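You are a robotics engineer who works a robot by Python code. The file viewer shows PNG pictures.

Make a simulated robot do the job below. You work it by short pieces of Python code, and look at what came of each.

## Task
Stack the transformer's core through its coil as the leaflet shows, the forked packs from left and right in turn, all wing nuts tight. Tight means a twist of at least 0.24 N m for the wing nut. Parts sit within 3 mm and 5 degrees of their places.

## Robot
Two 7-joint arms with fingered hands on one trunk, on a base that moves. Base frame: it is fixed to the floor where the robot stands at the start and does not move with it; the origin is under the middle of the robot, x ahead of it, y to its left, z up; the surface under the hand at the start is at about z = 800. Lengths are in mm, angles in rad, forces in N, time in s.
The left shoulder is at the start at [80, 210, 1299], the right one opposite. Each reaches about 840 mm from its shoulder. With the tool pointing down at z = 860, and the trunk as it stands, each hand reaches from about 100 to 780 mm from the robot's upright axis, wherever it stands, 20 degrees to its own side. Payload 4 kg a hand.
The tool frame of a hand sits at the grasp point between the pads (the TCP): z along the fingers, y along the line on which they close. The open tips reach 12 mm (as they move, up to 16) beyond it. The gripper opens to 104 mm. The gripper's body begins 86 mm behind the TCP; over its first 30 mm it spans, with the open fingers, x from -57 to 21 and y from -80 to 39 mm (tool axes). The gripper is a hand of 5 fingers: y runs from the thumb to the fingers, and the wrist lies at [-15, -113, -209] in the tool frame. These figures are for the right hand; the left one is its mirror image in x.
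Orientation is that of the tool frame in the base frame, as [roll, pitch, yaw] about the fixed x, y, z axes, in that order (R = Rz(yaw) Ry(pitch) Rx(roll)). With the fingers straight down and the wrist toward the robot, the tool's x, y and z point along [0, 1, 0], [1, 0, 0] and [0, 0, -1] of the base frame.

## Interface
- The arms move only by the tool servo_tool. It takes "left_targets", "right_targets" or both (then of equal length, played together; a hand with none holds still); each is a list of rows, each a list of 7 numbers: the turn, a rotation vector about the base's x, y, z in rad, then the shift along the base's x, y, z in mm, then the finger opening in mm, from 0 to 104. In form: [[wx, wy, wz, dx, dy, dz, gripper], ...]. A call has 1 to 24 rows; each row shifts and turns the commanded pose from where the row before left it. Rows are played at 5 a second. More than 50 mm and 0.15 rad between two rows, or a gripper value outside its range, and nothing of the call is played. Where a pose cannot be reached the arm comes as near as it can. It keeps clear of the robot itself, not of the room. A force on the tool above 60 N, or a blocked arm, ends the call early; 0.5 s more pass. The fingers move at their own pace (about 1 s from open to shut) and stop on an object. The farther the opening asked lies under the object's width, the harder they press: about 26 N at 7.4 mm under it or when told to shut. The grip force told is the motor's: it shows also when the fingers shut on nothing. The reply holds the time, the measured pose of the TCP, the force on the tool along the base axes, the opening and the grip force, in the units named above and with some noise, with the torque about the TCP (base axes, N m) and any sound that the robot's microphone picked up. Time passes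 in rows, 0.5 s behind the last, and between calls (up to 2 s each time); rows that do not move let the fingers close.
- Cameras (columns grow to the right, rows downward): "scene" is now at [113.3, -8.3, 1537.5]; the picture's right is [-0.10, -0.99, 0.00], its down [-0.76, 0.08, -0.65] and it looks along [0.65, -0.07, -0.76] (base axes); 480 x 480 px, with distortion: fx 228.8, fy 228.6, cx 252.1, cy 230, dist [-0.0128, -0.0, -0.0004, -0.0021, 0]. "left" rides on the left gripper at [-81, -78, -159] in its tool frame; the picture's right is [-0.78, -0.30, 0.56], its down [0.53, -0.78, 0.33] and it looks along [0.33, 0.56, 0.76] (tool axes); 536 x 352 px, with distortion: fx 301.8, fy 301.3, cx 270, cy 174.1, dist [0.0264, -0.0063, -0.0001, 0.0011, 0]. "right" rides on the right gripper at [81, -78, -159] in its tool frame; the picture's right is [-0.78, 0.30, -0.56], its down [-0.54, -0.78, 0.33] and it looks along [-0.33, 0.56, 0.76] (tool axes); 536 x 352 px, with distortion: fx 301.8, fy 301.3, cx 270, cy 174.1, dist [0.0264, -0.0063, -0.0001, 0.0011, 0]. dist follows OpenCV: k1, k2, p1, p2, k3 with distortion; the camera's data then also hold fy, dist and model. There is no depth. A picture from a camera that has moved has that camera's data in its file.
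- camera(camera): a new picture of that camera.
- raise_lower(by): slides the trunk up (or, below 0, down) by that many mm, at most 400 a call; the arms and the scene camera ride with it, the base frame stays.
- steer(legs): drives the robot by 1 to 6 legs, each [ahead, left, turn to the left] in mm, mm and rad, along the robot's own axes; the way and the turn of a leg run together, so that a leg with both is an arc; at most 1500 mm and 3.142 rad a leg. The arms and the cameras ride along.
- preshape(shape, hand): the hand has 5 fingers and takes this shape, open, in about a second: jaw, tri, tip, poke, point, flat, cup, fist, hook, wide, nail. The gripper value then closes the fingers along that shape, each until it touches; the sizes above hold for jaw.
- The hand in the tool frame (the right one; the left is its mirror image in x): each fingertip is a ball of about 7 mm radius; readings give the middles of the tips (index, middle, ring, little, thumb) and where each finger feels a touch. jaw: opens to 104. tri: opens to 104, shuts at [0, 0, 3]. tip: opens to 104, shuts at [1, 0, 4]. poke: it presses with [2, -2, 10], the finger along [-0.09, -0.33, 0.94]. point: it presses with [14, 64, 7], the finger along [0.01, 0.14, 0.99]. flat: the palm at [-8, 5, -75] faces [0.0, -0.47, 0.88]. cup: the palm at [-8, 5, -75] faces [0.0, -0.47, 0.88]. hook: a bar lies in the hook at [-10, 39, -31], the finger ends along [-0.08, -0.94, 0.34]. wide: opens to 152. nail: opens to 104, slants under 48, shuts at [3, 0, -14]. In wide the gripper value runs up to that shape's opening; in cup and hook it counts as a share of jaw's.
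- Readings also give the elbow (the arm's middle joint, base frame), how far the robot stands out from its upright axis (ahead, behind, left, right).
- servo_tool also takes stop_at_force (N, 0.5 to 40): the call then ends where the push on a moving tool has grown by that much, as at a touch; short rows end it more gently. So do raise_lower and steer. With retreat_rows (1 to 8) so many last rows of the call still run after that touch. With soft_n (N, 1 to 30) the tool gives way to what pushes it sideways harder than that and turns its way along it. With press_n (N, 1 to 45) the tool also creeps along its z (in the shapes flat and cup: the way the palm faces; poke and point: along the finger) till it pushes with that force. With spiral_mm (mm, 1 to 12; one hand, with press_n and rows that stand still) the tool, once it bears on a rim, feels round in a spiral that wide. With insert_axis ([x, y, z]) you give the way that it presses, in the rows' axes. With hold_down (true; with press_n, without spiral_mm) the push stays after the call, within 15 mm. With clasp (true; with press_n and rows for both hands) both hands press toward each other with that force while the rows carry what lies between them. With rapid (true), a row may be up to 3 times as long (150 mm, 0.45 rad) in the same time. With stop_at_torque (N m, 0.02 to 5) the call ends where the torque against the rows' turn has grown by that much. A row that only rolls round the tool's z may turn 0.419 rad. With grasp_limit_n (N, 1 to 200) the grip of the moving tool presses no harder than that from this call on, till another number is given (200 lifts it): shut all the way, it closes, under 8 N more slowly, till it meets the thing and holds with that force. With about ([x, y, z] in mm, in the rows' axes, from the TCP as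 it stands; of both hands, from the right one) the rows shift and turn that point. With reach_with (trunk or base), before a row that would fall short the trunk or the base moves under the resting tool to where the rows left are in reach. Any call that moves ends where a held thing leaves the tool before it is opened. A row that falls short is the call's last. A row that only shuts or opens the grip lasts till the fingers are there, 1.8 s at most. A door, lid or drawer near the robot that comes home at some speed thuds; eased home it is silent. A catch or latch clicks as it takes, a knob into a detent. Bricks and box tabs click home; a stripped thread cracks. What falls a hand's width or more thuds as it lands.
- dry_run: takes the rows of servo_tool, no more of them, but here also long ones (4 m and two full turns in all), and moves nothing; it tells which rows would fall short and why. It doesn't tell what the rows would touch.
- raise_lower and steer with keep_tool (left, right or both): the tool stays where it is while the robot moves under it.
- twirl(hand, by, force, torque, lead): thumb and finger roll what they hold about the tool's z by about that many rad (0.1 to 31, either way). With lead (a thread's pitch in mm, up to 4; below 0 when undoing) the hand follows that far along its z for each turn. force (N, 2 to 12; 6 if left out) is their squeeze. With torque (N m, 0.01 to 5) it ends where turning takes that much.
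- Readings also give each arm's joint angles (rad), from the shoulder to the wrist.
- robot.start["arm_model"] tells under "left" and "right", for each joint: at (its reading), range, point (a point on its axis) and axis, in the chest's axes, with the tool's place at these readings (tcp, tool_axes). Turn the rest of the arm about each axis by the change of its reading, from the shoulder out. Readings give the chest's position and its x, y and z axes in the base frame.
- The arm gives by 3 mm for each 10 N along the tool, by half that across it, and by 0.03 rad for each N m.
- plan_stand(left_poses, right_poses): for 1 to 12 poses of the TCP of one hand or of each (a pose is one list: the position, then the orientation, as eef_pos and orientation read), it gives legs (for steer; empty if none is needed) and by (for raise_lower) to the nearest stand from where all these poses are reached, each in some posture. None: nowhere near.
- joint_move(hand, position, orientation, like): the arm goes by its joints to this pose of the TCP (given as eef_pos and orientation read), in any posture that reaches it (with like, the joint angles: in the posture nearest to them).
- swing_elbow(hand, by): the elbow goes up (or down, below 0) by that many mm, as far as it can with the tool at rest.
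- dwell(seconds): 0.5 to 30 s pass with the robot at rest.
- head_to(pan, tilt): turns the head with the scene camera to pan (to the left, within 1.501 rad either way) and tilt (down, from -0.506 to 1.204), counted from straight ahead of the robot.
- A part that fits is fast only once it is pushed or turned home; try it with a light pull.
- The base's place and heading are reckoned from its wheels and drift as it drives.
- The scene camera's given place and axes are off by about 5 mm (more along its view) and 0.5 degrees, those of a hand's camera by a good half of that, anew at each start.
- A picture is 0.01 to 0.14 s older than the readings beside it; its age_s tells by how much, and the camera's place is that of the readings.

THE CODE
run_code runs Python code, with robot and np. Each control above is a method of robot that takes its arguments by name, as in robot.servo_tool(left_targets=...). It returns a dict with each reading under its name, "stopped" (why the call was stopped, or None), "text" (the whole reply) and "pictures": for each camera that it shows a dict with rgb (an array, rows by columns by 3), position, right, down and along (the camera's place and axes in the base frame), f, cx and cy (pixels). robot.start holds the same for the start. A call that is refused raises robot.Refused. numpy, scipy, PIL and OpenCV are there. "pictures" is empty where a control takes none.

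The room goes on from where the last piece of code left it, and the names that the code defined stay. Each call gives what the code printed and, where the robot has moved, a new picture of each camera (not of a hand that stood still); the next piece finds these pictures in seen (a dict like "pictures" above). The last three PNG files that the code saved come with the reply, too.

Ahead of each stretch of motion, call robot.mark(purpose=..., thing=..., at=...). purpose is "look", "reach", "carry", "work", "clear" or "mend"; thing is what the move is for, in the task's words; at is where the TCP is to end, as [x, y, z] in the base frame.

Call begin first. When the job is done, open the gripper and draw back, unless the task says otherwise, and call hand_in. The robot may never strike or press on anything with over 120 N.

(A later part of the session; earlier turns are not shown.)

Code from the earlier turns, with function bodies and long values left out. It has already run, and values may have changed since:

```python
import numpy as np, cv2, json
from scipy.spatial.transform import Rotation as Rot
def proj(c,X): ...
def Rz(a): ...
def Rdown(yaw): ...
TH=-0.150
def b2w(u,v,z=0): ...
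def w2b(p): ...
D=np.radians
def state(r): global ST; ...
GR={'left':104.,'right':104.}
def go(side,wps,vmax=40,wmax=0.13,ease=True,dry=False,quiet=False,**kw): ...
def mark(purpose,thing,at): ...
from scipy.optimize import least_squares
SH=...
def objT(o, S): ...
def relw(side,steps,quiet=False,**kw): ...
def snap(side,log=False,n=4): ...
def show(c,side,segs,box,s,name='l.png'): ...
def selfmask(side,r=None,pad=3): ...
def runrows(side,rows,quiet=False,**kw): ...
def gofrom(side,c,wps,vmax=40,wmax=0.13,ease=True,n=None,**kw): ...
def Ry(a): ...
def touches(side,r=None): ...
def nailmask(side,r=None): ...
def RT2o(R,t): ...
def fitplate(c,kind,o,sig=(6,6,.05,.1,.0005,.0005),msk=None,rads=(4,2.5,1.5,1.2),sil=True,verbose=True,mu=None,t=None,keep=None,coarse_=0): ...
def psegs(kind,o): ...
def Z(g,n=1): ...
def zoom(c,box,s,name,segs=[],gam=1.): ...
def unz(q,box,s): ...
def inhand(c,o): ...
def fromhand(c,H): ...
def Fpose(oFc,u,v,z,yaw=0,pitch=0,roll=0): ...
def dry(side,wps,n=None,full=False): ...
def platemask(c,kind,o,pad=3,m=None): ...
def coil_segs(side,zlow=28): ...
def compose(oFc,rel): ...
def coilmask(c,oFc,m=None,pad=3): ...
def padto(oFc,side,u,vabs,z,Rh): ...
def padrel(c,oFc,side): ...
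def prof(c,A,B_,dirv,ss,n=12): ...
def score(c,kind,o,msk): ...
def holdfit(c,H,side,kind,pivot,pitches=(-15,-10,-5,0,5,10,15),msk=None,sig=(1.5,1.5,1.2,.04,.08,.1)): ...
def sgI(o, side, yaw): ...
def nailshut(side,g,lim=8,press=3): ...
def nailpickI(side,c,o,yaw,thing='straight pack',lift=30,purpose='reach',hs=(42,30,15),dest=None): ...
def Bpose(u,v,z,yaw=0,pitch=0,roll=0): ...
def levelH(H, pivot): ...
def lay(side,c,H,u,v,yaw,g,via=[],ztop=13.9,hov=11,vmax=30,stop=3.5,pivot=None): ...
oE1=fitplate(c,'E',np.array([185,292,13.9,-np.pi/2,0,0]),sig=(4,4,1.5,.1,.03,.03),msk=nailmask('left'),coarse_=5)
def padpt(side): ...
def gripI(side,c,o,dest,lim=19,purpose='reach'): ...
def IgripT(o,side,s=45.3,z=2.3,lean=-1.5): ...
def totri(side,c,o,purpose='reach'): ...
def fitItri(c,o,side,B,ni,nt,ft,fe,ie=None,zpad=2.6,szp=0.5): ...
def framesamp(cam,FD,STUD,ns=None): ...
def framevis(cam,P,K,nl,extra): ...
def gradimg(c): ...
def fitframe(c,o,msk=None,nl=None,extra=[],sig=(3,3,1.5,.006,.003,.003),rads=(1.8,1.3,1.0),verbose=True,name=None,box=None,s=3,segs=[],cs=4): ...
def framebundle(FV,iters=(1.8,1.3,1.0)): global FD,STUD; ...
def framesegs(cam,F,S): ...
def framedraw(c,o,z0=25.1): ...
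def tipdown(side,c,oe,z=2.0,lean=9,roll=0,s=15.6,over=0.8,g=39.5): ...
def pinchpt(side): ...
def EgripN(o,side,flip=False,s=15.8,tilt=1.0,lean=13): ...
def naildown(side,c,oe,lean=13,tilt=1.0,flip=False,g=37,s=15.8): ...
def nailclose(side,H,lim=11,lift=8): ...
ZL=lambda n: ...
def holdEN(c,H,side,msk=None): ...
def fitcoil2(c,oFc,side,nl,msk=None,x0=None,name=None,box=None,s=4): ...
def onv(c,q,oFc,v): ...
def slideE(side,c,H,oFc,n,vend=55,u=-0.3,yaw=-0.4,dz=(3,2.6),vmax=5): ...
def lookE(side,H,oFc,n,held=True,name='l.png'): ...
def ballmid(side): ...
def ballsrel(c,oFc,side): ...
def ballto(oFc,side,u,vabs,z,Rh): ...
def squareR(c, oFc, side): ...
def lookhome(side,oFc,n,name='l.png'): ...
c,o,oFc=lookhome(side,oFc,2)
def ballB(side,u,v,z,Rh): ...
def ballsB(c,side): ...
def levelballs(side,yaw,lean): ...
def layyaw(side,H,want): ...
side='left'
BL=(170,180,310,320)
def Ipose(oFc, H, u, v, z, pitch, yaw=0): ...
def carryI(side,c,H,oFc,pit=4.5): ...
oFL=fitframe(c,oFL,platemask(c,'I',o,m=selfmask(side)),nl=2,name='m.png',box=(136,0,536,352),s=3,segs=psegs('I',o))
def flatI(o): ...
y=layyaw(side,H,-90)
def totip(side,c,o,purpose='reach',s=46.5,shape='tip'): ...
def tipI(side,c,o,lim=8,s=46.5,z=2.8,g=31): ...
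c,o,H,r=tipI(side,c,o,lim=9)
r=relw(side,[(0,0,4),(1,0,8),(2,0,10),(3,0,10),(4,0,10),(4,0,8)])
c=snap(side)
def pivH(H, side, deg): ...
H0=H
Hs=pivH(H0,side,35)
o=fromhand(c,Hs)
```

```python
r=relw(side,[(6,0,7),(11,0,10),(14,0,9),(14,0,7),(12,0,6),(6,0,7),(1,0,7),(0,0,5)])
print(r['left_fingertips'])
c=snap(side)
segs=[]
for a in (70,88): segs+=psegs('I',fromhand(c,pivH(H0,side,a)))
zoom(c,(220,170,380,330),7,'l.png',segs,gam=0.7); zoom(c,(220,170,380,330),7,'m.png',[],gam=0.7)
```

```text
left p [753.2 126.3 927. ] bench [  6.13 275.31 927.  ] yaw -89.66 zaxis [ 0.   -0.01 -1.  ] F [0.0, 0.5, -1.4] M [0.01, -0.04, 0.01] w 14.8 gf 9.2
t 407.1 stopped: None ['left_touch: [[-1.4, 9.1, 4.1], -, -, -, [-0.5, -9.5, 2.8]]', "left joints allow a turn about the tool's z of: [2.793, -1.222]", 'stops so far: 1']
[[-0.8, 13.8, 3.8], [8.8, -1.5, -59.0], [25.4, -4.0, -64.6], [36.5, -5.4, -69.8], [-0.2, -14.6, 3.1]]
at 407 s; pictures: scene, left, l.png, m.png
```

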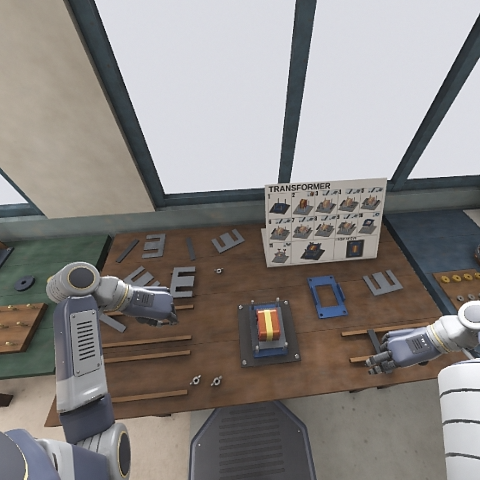

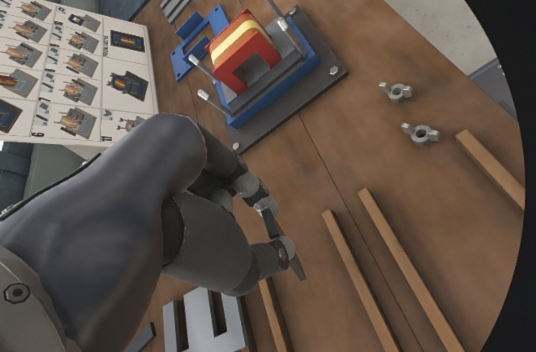

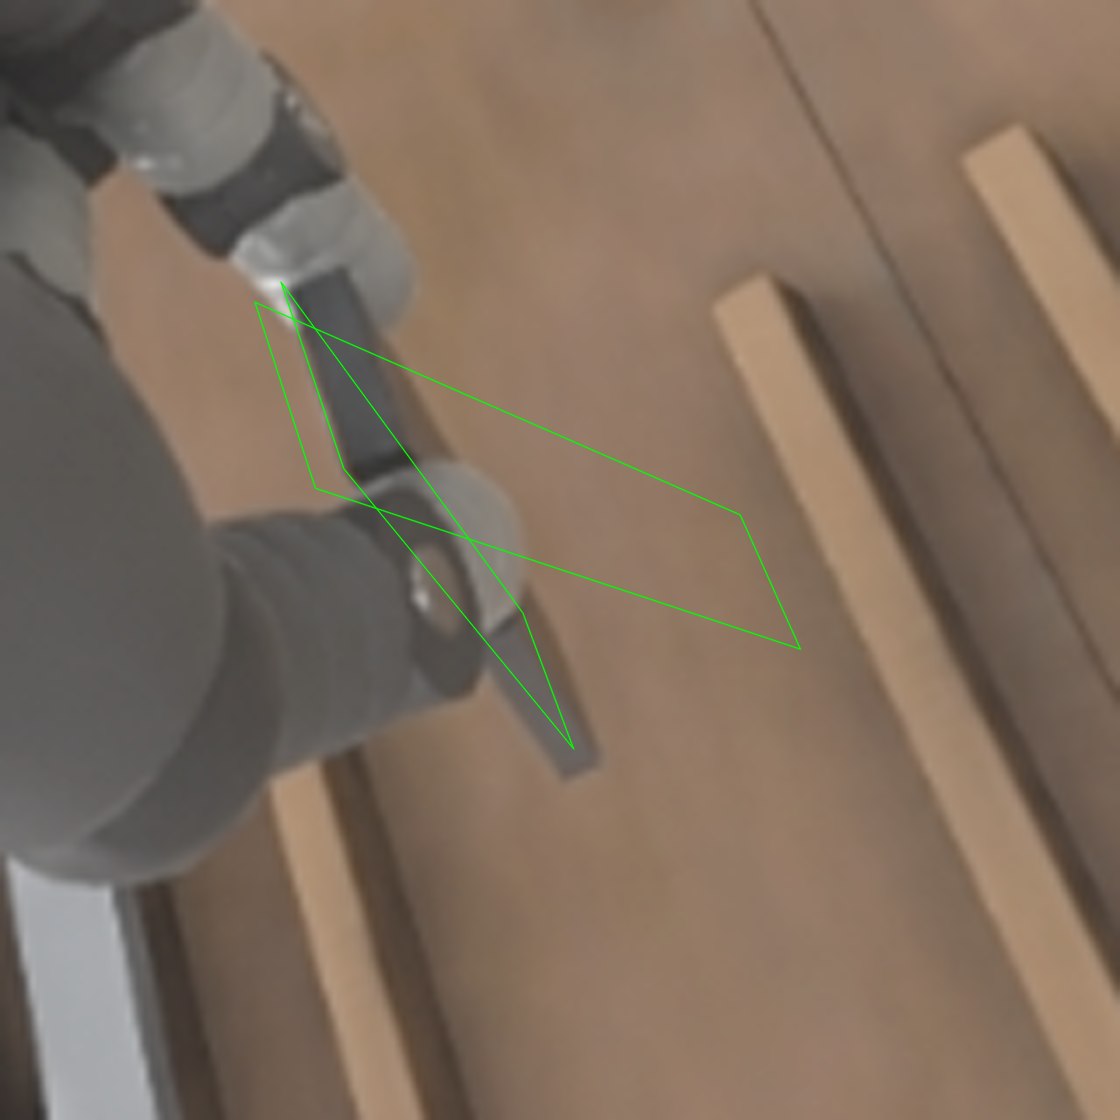

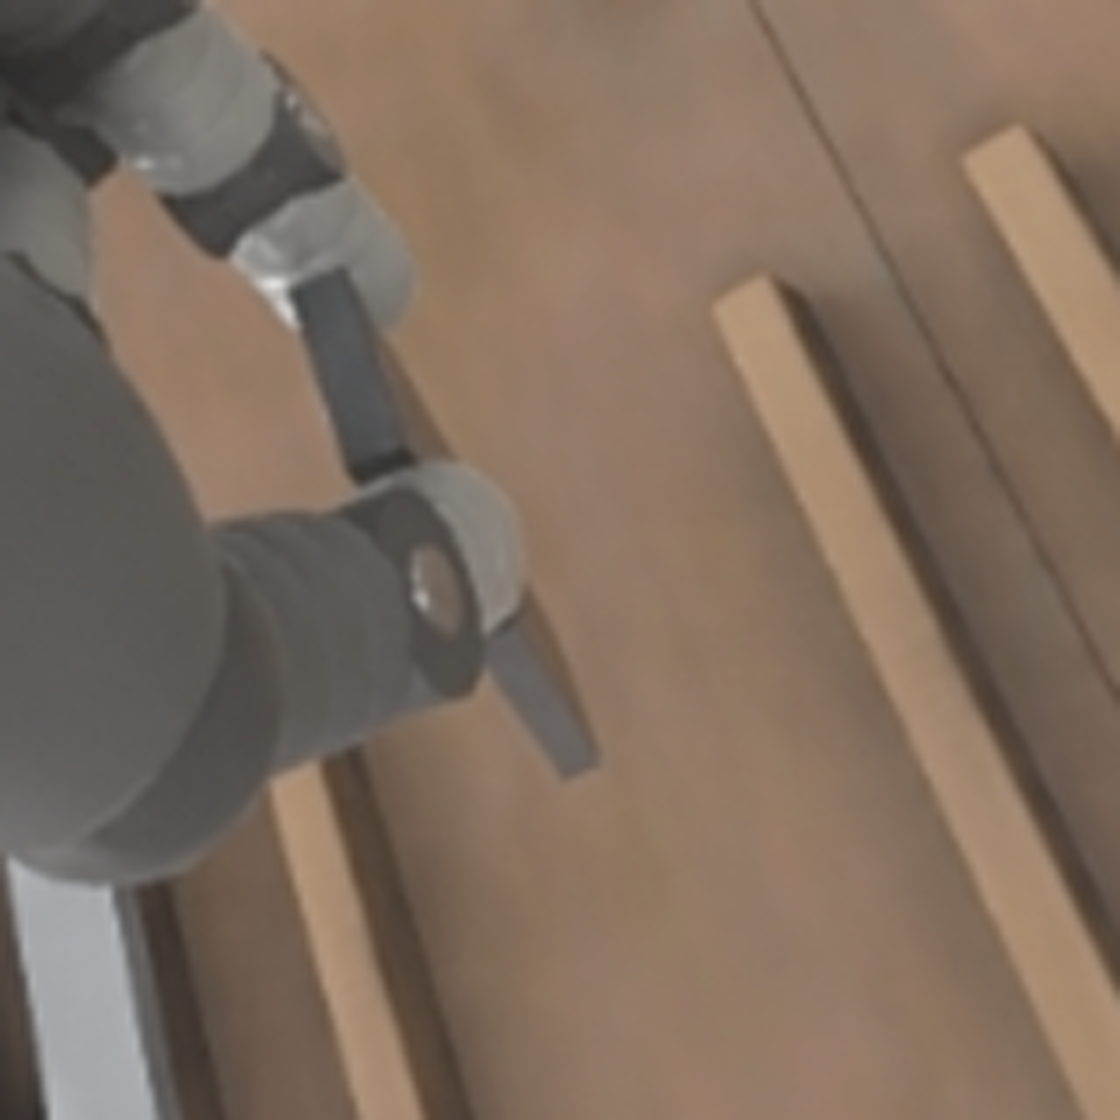

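```python
def fitHang(c,Hs,side,B,s,pts,lines=[],szp=1.0,verbose=True):
    # pose in the hand from marked corners; the pinch stays near where it was taken
    pv=padpt(side); p0=Hs[0].T@(pv-Hs[1])
    def HH(x):
        R=Hs[0]@Rot.from_rotvec(x[3:]).as_matrix(); return R,pv-R@(p0+x[:3])
    def res(x):
        R,t=HH(x); out=[]; f=lambda X: proj(c,c['hR']@(R@np.array(X,float)+t)+c['hp'])
        for X,q in pts: out+=list((f(X)-unz(q,B,s))/.4)
        for A,B_,q in lines:
            a,b=f(A),f(B_); d=(b-a)/np.linalg.norm(b-a); q=unz(q,B,s); out.append((d[0]*(q-a)[1]-d[1]*(q-a)[0])/.4)
        return np.r_[out,x/np.array([1.5,0.7,szp,.1,.3,.08])]
    sol=least_squares(res,np.zeros(6),x_scale=[1,1,1,.01,.01,.01]); H=HH(sol.x)
    if verbose: print('res',np.round(sol.fun[:-6]*.4,1),'pad in I',p0+sol.x[:3],'long axis (tool)',H[0][:,0],'hang',np.degrees(np.arctan2(H[0][2,0],abs(H[0][0,0]))).round(1),'width axis',H[0][:,1])
    return H
BH=(220,170,380,330)
Hh=fitHang(c,pivH(H0,side,69),side,BH,7,[((-57,-9.5,6),(291,288)),((-57,-9.5,0),(347,266)),((-57,9.5,6),(352,473)),((-57,9.5,0),(403,451)),((57,9.5,6),(564,780)),((57,9.5,0),(602,762))])
zoom(c,BH,7,'l.png',psegs('I',fromhand(c,Hh)),gam=0.7)
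R,t=objT(fromhand(c,Hh),SH); print(w2b(R@np.array([57,0,0])+t),w2b(c['hp']+c['hR']@padpt(side)))
```

```text
res [-0.4  0.1  0.3 -0.1 -0.9  0.2  1.  -0.2 -0.4 -0.1  0.4  0.1] pad in I [-48.03  -0.2    2.2 ] long axis (tool) [ 0.36 -0.02  0.93] hang 68.9 width axis [ 0.01 -1.   -0.03]
[ 41.46 276.06 824.33] [  5.36 273.73 922.95]
at 407 s; pictures: l.png
```

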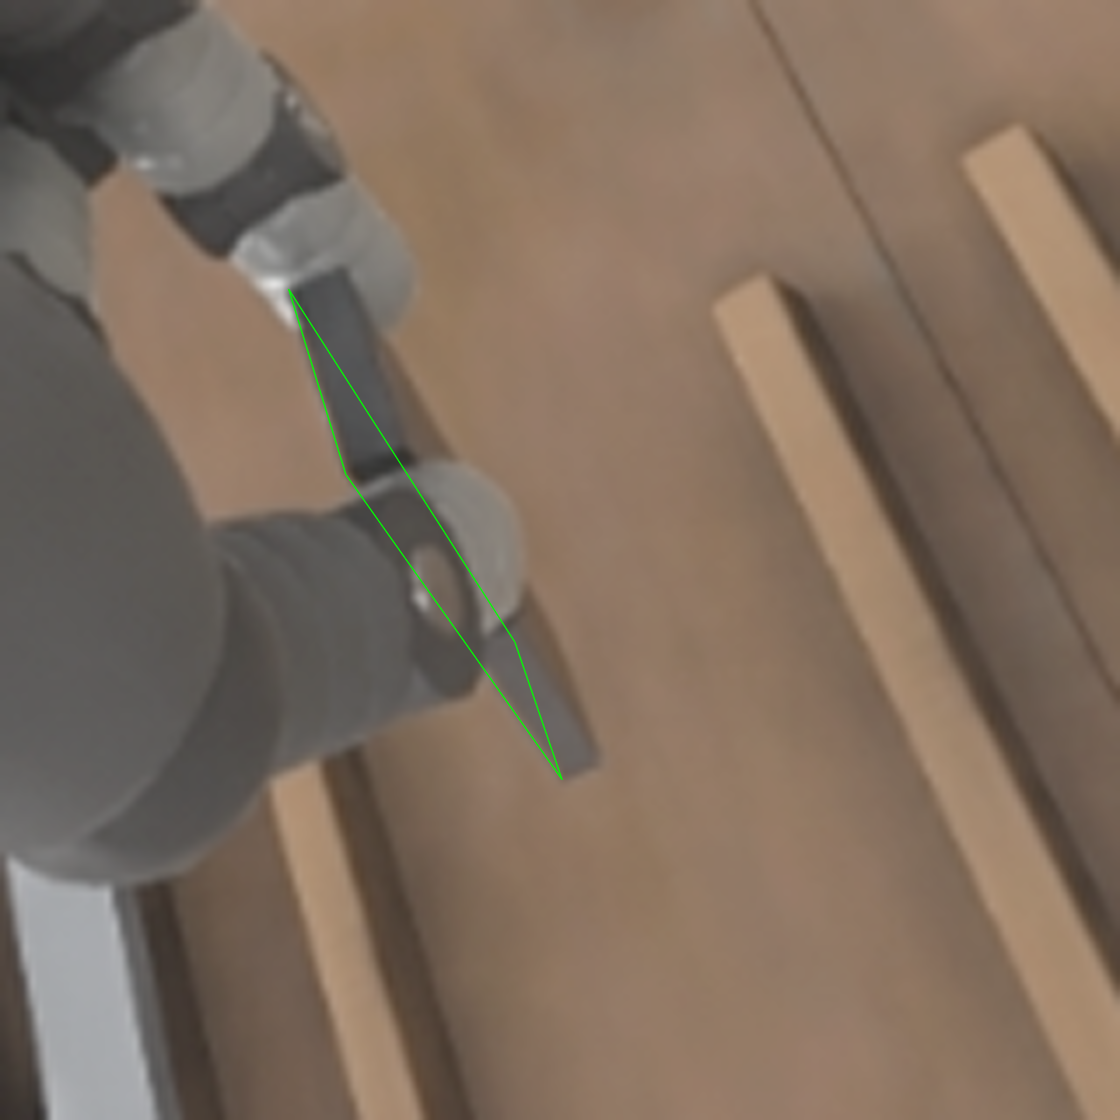

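```python
def padF(oFc,side,u,v,z,Rh):
    RF,tF=objT(oFc,SH); return RF@np.array([u,v,z])+tF-Rh@padpt(side)
def hangR(oFc,H,side):
    # hand turned so that the part's plane of swing is the frame's u-z plane
    RF,_=objT(oFc,SH); w=H[0][:,1]; R0_=RF@Rdown(-np.pi/2 if side=='left' else np.pi/2)
    a=R0_@w; b=RF[:,1]*np.sign(a@RF[:,1]); ax=np.cross(a,b)
    return Rot.from_rotvec(ax).as_matrix()@R0_
Rh=hangR(oFL,Hh,side); print(Rz(-TH)@Rh)
wps=[(padF(oFL,side,5,215,185,Rh),Rh,0),(padF(oFL,side,5,110,207,Rh),Rh,0),(padF(oFL,side,5,-35,207,Rh),Rh,0),(padF(oFL,side,6,-49,192,Rh),Rh,0),(padF(oFL,side,6,-48,ZL(3)+116,Rh),Rh,0)]
dry(side,wps+[(padF(oFL,side,-47,-41,100,Rh),Rh,0),(padF(oFL,side,-47,-41,45,Rh),Rh,0)])
mark('carry','straight pack',padF(oFL,side,-47,-41,ZL(3)+8,Rh))
r=gofrom(side,c,wps,vmax=30); print(r['left_fingertips'])
c=snap(side); o=fromhand(c,Hh)
oFL=fitframe(c,oFL,platemask(c,'I',o,m=selfmask(side)),nl=2,name='m.png',box=(136,0,536,352),s=3,segs=psegs('I',o))
zoom(c,BH,7,'l.png',psegs('I',o),gam=0.7); print(padrel(c,oFL,side))
```

```text
[[ 1.    0.01  0.  ]
 [ 0.01 -1.   -0.03]
 [-0.    0.03 -1.  ]]
every row is in reach
left p [ 707.2 -187.3  955.8] bench [  7.51 -41.65 955.8 ] yaw -89.31 zaxis [-0.   -0.03 -1.  ] F [-0.3, 0.2, -0.6] M [0.01, 0.02, 0.0] w 14.8 gf 9.0
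t 413.0 stopped: None ['left_touch: [[-0.7, 8.6, 4.4], -, -, -, [0.9, -10.2, 3.1]]', "left joints allow a turn about the tool's z of: [2.793, -1.92]", 'stops so far: 1']
[[-0.8, 13.8, 3.8], [8.8, -1.5, -59.0], [25.4, -4.0, -64.6], [36.5, -5.4, -69.8], [-0.2, -14.6, 3.1]]
frame [ 0.29  5.89 -0.82] [ 0.73 -0.07 -0.09] n 187 / 210 med 0.27 sd [0.09 0.12 0.4 ]
[  6.18 -48.81 153.65]
at 413 s; pictures: scene, left, m.png, l.png
```

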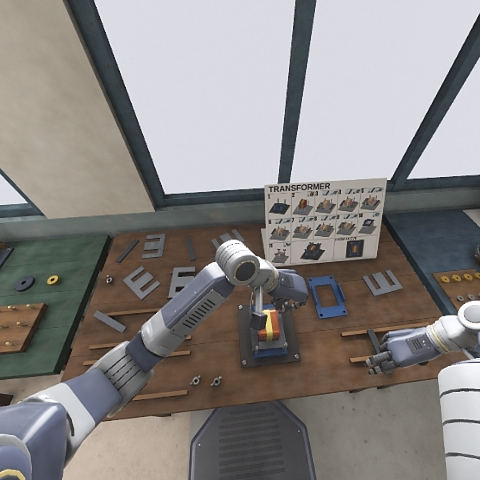

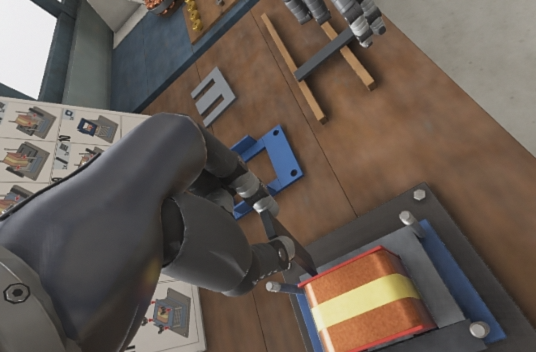

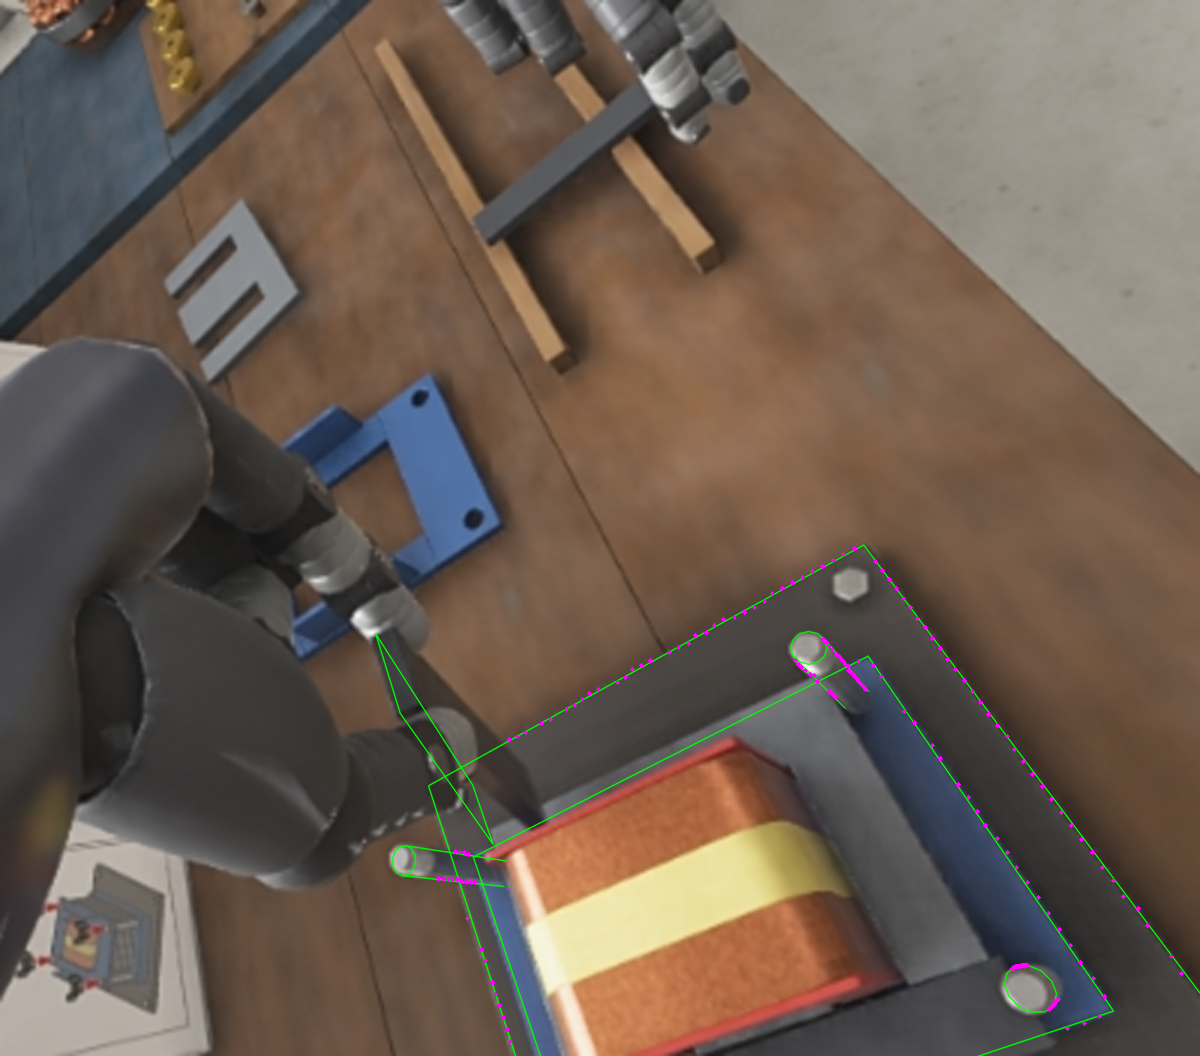

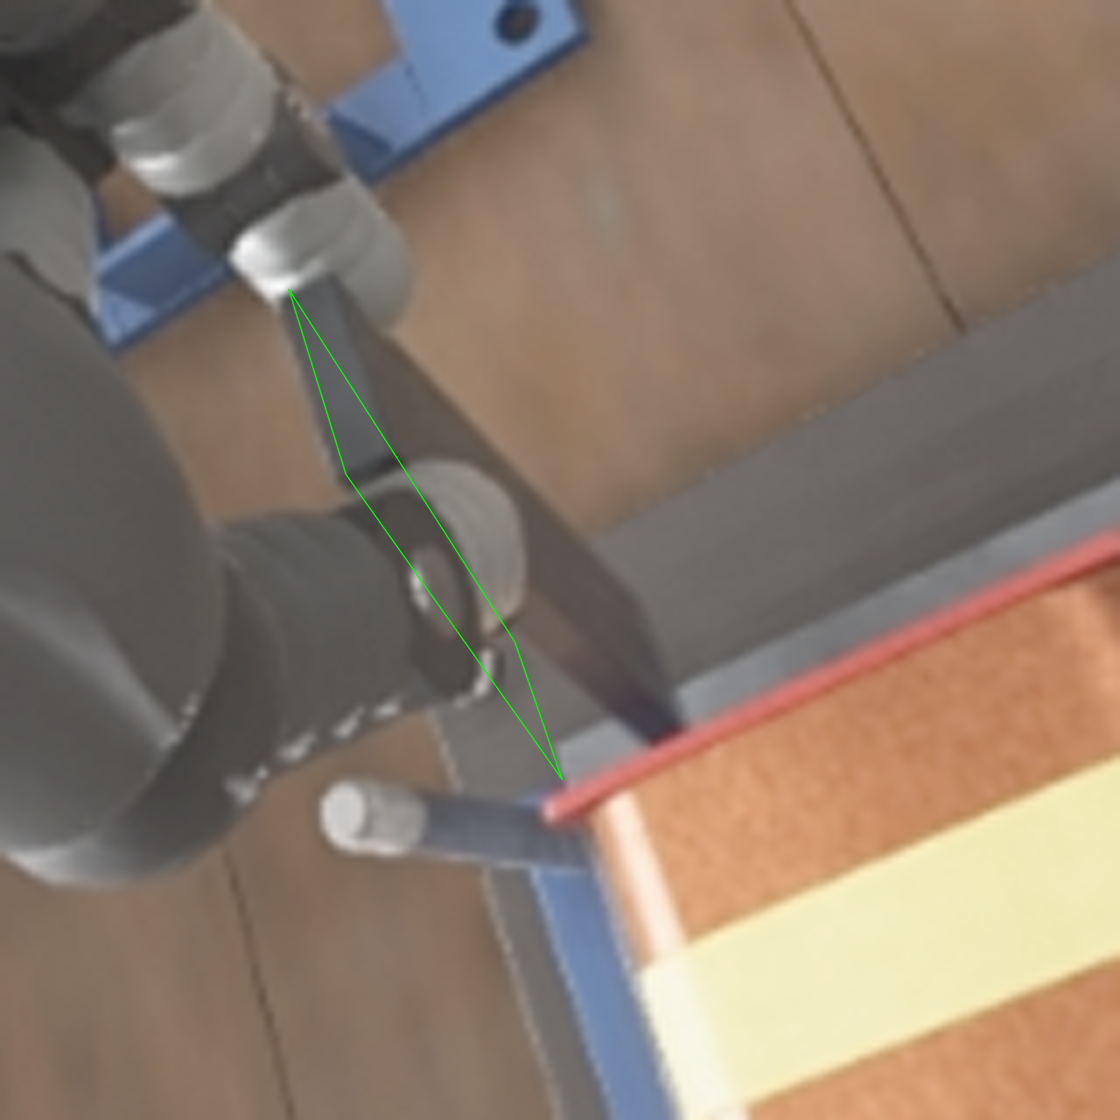

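```python
Hh=fitHang(c,pivH(Hh,side,7),side,BH,7,[((-57,-9.5,6),(283,298)),((-57,-9.5,0),(335,277)),((-57,9.5,6),(343,482)),((-57,9.5,0),(395,460)),((57,9.5,6),(650,747)),((57,9.5,0),(688,729)),((57,-9.5,0),(634,594))])
def partF(c,H,oFc,X):
    RF,tF=objT(oFc,SH); return RF.T@(c['hR']@(H[0]@np.array(X,float)+H[1])+c['hp']-tF)
print([partF(c,Hh,oFL,X) for X in ((57,9.5,0),(57,-9.5,0),(57,0,6),(-57,0,3))])
zoom(c,BH,7,'l.png',psegs('I',fromhand(c,Hh)),gam=0.7)
```

```text
res [-0.5  0.4  0.4 -0.4 -0.7  0.4  0.7 -0.4 -0.4 -0.   0.2  0.   0.2 -0. ] pad in I [-49.    -0.19   1.9 ] long axis (tool) [ 0.25 -0.02  0.97] hang 75.5 width axis [-0.   -1.   -0.02]
[array([ 30.88, -39.18,  50.55]), array([ 30.91, -58.18,  50.57]), array([ 36.71, -48.67,  52.06]), array([  5.25, -48.62, 161.68])]
at 413 s; pictures: l.png
```

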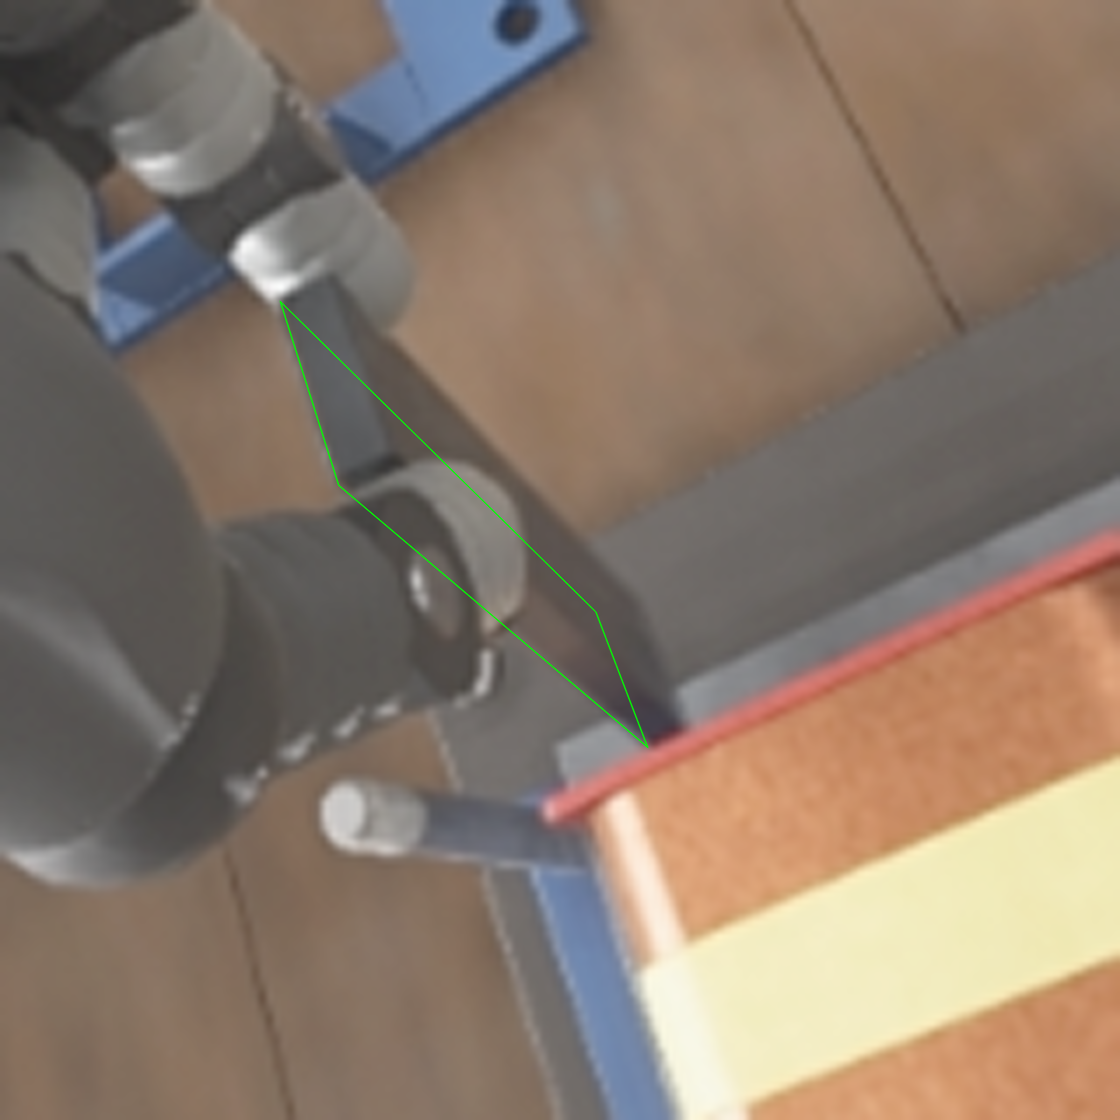

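```python
def layarc(side,c,H,oFc,n,vabs=40.3,ue=42,thend=14):
    sg=-1 if side=='left' else 1
    p0=H[0].T@(padpt(side)-H[1]); L=57.15-p0[0]; zp=p0[2]; Rh=hangR(oFc,H,side)
    th0=np.degrees(np.arcsin((Rh@H[0])[2,0]*-1)); uf=p0[0]
    P=lambda th,u0: (u0-L*np.cos(D(th))+zp*np.sin(D(th)),ZL(n)+L*np.sin(D(th))+zp*np.cos(D(th)))
    pts=[(P(th0,ue)[0]+3,P(th0,ue)[1]+3)]
    for th in np.arange(th0-3,thend,-6):
        u,z=P(th,ue-(th0-th)*0.08); pts.append((max(u,uf+1.8),z))
    pts.append((uf+1.5,P(thend,0)[1]))
    print(np.round(pts,1))
    return [(padF(oFc,side,u,sg*vabs,z,Rh),Rh,0) for u,z in pts]
wps=layarc(side,c,Hh,oFL,3)
r=gofrom(side,c,wps,vmax=12); print(r['left_fingertips'])
c=snap(side); Hl=pivH(Hh,side,14-75.5); o=fromhand(c,Hl)
oFL=fitframe(c,oFL,platemask(c,'I',o,m=selfmask(side)),nl=2,name='m.png',box=(136,0,536,352),s=3,segs=psegs('I',o))
zoom(c,BL,8,'l.png',psegs('I',o),gam=0.7); print(padrel(c,oFL,side))
```

```text
[[ 20.  143.3]
 [ 11.4 138.8]
 [  0.5 135.1]
 [-10.  130.3]
 [-20.  124.5]
 [-29.2 117.7]
 [-37.8 110. ]
 [-45.5 101.6]
 [-47.2  92.4]
 [-47.2  82.6]
 [-47.2  72.4]
 [-47.5  64.6]]
left p [ 656.7 -172.1  867.4] bench [-44.7  -34.16 867.4 ] yaw -89.32 zaxis [-0.   -0.03 -1.  ] F [0.3, 0.0, 0.2] M [0.0, -0.01, 0.01] w 13.9 gf 8.9
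t 418.2 stopped: None ['left_touch: [[-0.8, 9.1, 4.3], -, -, -, [-1.6, -10.8, 3.1]]', "left joints allow a turn about the tool's z of: [2.967, -2.269]", 'stops so far: 1']
[[-0.8, 13.8, 3.8], [8.1, -3.2, -59.0], [25.4, -4.0, -64.6], [36.5, -5.4, -69.8], [-0.2, -14.7, 3.2]]
frame [-0.14  5.21 -0.03] [ 0.43 -0.12 -0.06] n 135 / 180 med 0.12 sd [0.12 0.2  0.43]
[-46.83 -41.22  64.01]
at 419 s; pictures: scene, left, m.png, l.png
```

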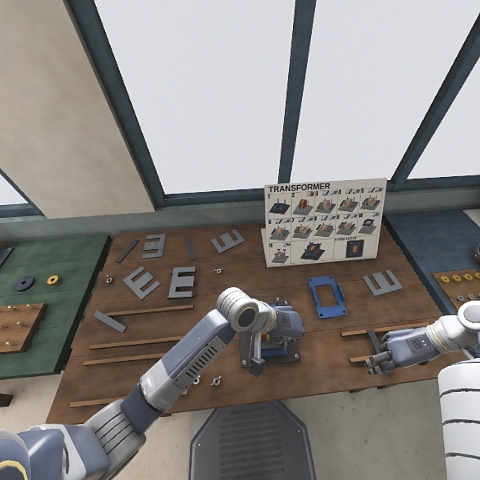

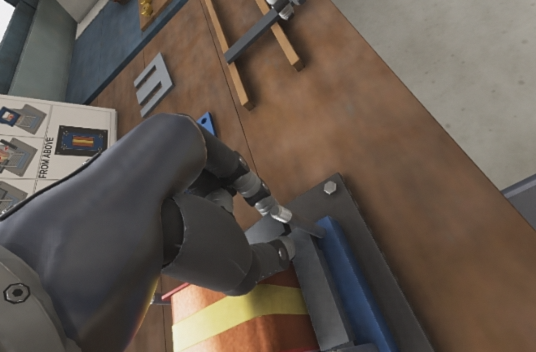

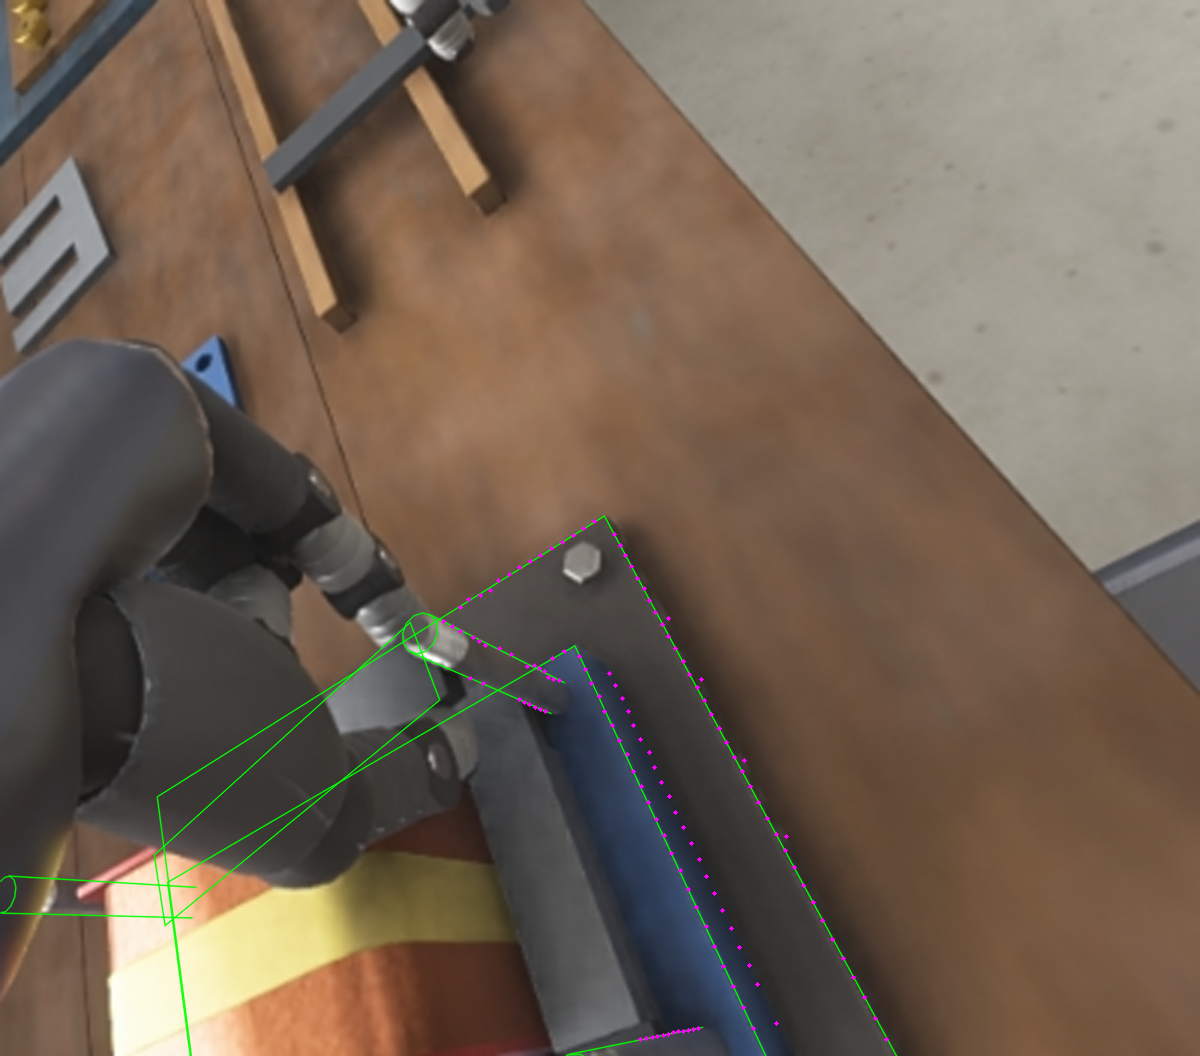

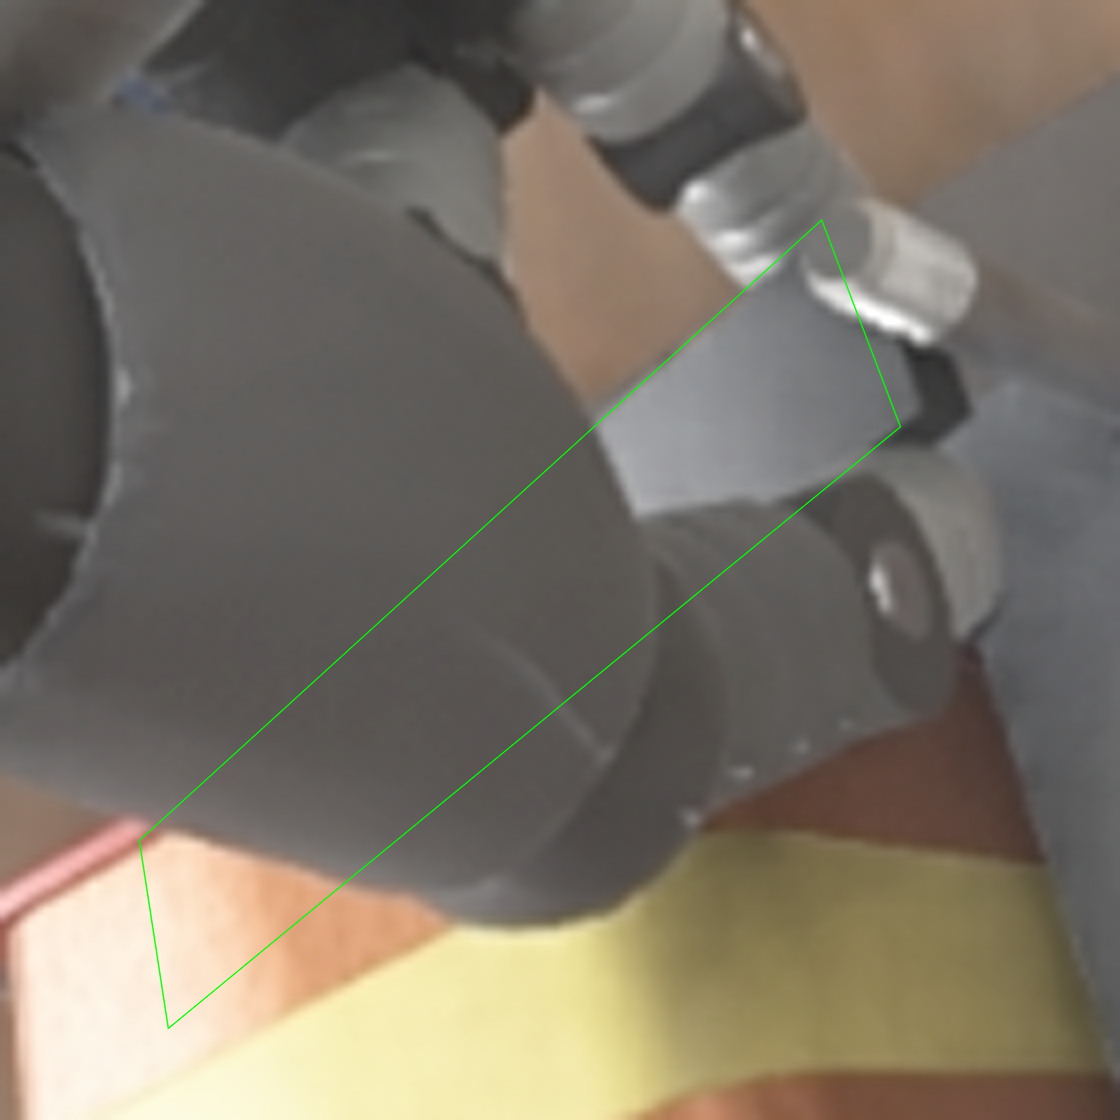

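```python
Hl=fitHang(c,Hl,side,BL,8,[((-57,9.5,6),(921,405)),((-57,9.5,0),(973,413))],[((-57,-9.5,6),(0,-9.5,6),(597,412)),((-57,-9.5,6),(0,-9.5,6),(738,291))])
print([partF(c,Hl,oFL,X) for X in ((-57,9.5,0),(-57,-9.5,0),(57,9.5,0),(57,-9.5,0))])
zoom(c,BL,8,'l.png',psegs('I',fromhand(c,Hl)),gam=0.7)
```

```text
res [ 0.1 -0.  -0.1  0.1  0.1 -0.1] pad in I [-47.39   0.17   1.95] long axis (tool) [ 0.98 -0.05  0.17] hang 9.8 width axis [-0.05 -1.   -0.02]
[array([-57.09, -32.39,  63.65]), array([-56.13, -51.37,  63.75]), array([ 55.15, -26.82,  44.48]), array([ 56.11, -45.79,  44.58])]
at 419 s; pictures: l.png
```

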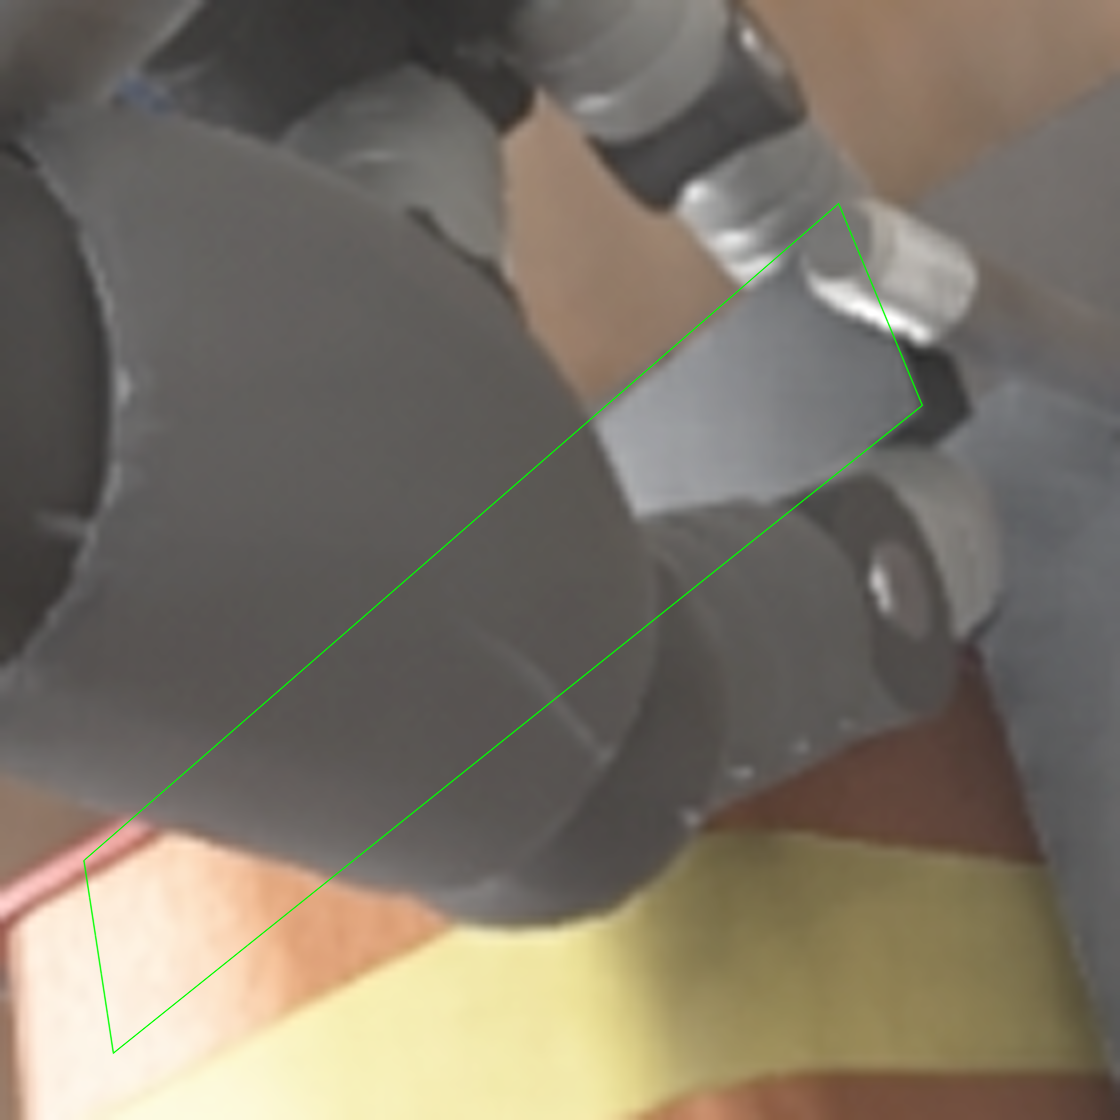

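```python
Rh=c['hR']
r=gofrom(side,c,[(padF(oFL,side,-47.2,-40.3,ZL(3)+8.5,Rh),Rh,0)],vmax=5,stop_at_force=3); touches(side,r)
c=snap(side); print(padrel(c,oFL,side))
r=runrows(side,Z(26,1))
c=snap(side); zoom(c,BL,8,'l.png',psegs('I',RT2o(*Fpose(oFL,0,-40,ZL(3)))),gam=0.7)
```

```text
left p [ 655.2 -169.9  848.9] bench [-46.51 -32.21 848.9 ] yaw -89.32 zaxis [-0.   -0.03 -1.  ] F [-0.3, -0.1, 2.6] M [0.03, -0.01, -0.03] w 13.2 gf 9.1
t 421.9 stopped: None ['left_touch: [[0.3, 9.4, 3.3], -, -, -, [-0.8, -12.0, 4.2]]', "left joints allow a turn about the tool's z of: [2.793, -2.443]", 'stops so far: 1']
  touch 0 [0.3, 9.4, 3.3] bench [-46.09 -41.69 845.85]
  touch 4 [-0.8, -12.0, 4.2] bench [-47.44 -20.34 844.38]
[-47.17 -38.06  47.73]
left p [ 655.1 -169.9  848.5] bench [-46.61 -32.23 848.5 ] yaw -89.43 zaxis [-0.   -0.03 -1.  ] F [-0.2, -1.6, 1.8] M [0.03, -0.04, -0.01] w 30.3 gf 0.1
t 423.6 stopped: None ['left_mean force: [0.16, -0.93, 1.87]', 'left_touch: [-, -, -, -, [-3.9, -25.6, 11.8]]', 'right_mean force: [0.13, -0.01, 0.01]', "left joints allow a turn about the tool's z of: [2.793, -2.443]", 'stops so far: 1']
at 424 s; pictures: scene, left, l.png
```

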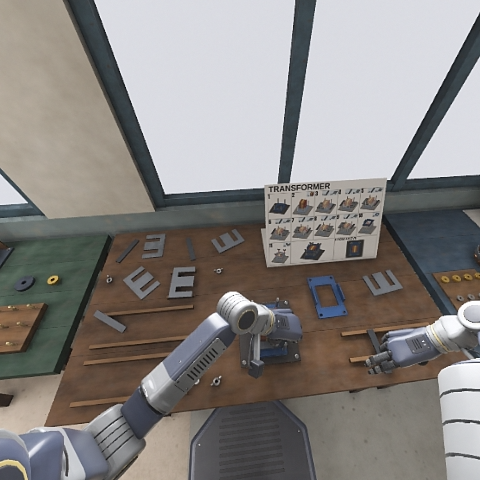

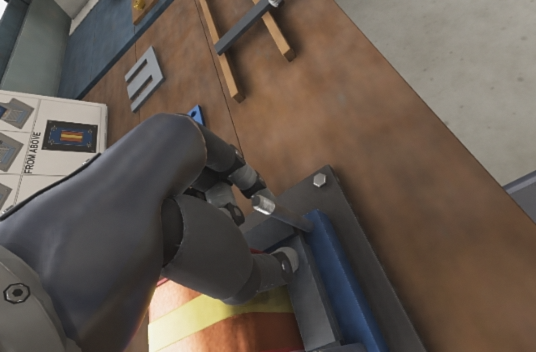

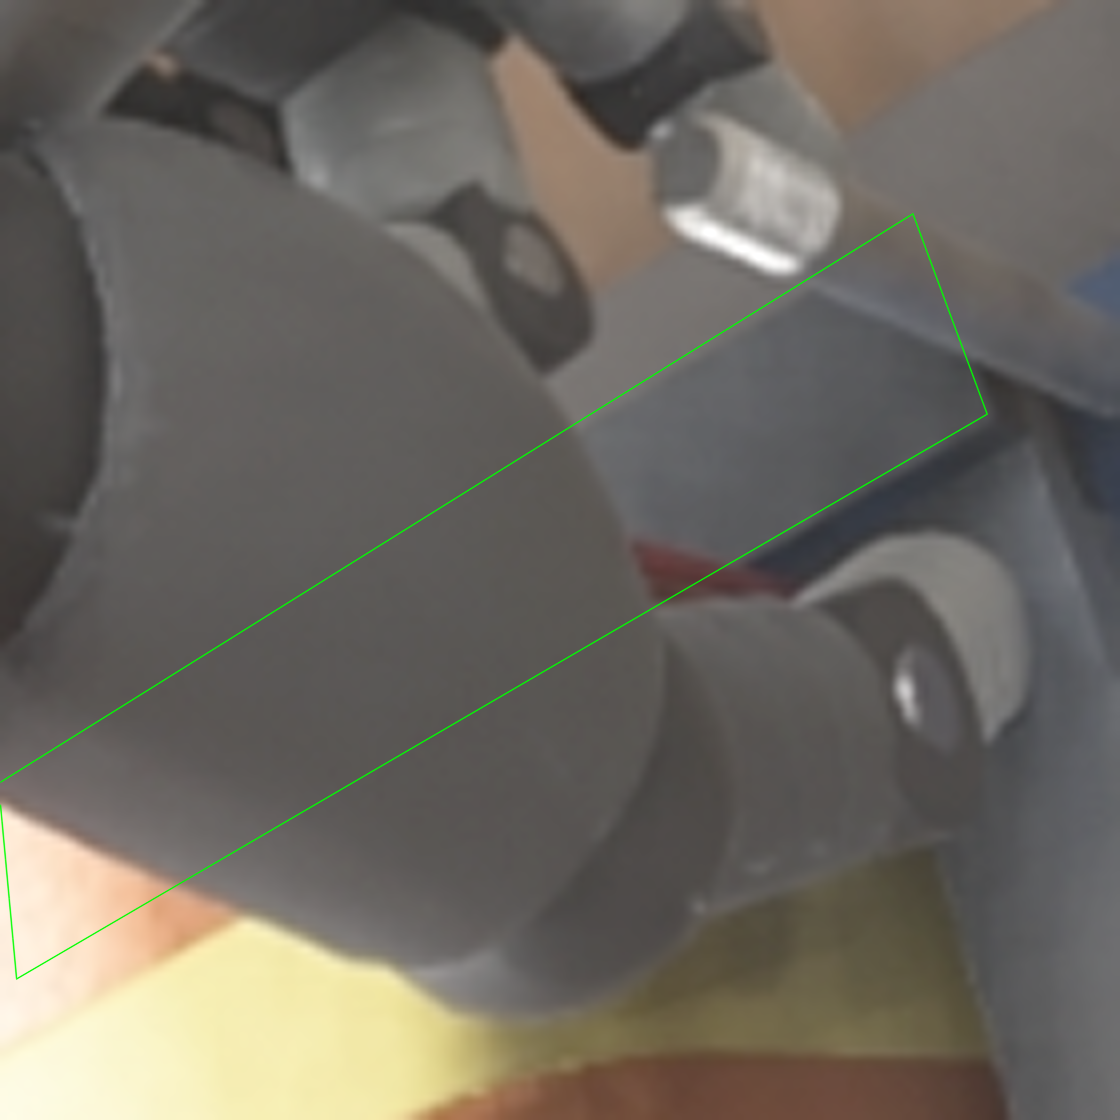

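```python
print(oE1 if 'oE1' in globals() else None)
oE1=np.array([187.5,291.6,12.5,D(-92),0,0.])
pg,Rg=EgripN(oE1,side); Rh=c['hR']
mark('clear','straight pack',c['hp']+[0,0,70])
r=gofrom(side,c,[(c['hp']+[0,0,8],Rh,26),(c['hp']+Rz(TH)@[-2,-1,72],Rh,26)],vmax=25,quiet=True)
mark('reach','forked pack',pg)
Rm=Rot.from_rotvec(0.4*Rot.from_matrix(Rg@Rh.T).as_rotvec()).as_matrix()@Rh
wps=[(b2w(40,110,925),Rm,37),(pg+[0,0,48],Rg,37)]
dry(side,wps+[(pg,Rg,37)])
r=go(side,wps,vmax=40,wmax=0.14)
r=state(robot.preshape(shape='nail',hand=side)); GR[side]=104
c=snap(side); oE1=fitplate(c,'E',oE1,sig=(4,4,1,.1,.01,.01),msk=nailmask(side),coarse_=5)
show(c,side,psegs('E',oE1),(136,100,436,352),3)
cr=snap('right'); zoom(cr,(320,10,500,160),6,'m.png',psegs('I',RT2o(*Fpose(oFc,0,-39,ZL(3)))),gam=0.7)
```

```text
[187.47 291.56  11.39  -1.61   0.01  -0.01]
every row is in reach
left p [932.5  98.9 852.2] bench [187.51 275.01 852.2 ] yaw -2.18 zaxis [-0.06 -0.21 -0.97] F [0.2, -1.0, 0.4] M [-0.02, 0.01, -0.03] w 37.0 gf 0.0
t 428.6 stopped: None ["left joints allow a turn about the tool's z of: [2.094, -2.793]", 'stops so far: 1']
fit E [186.82 291.24  12.61] [-91.98  -0.22   0.18] n 155 med 0.05 bias -0.01 sd [0.12 0.06 0.33] [0.06 0.24 0.23]
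at 431 s; pictures: scene, left, l.png, m.png
```

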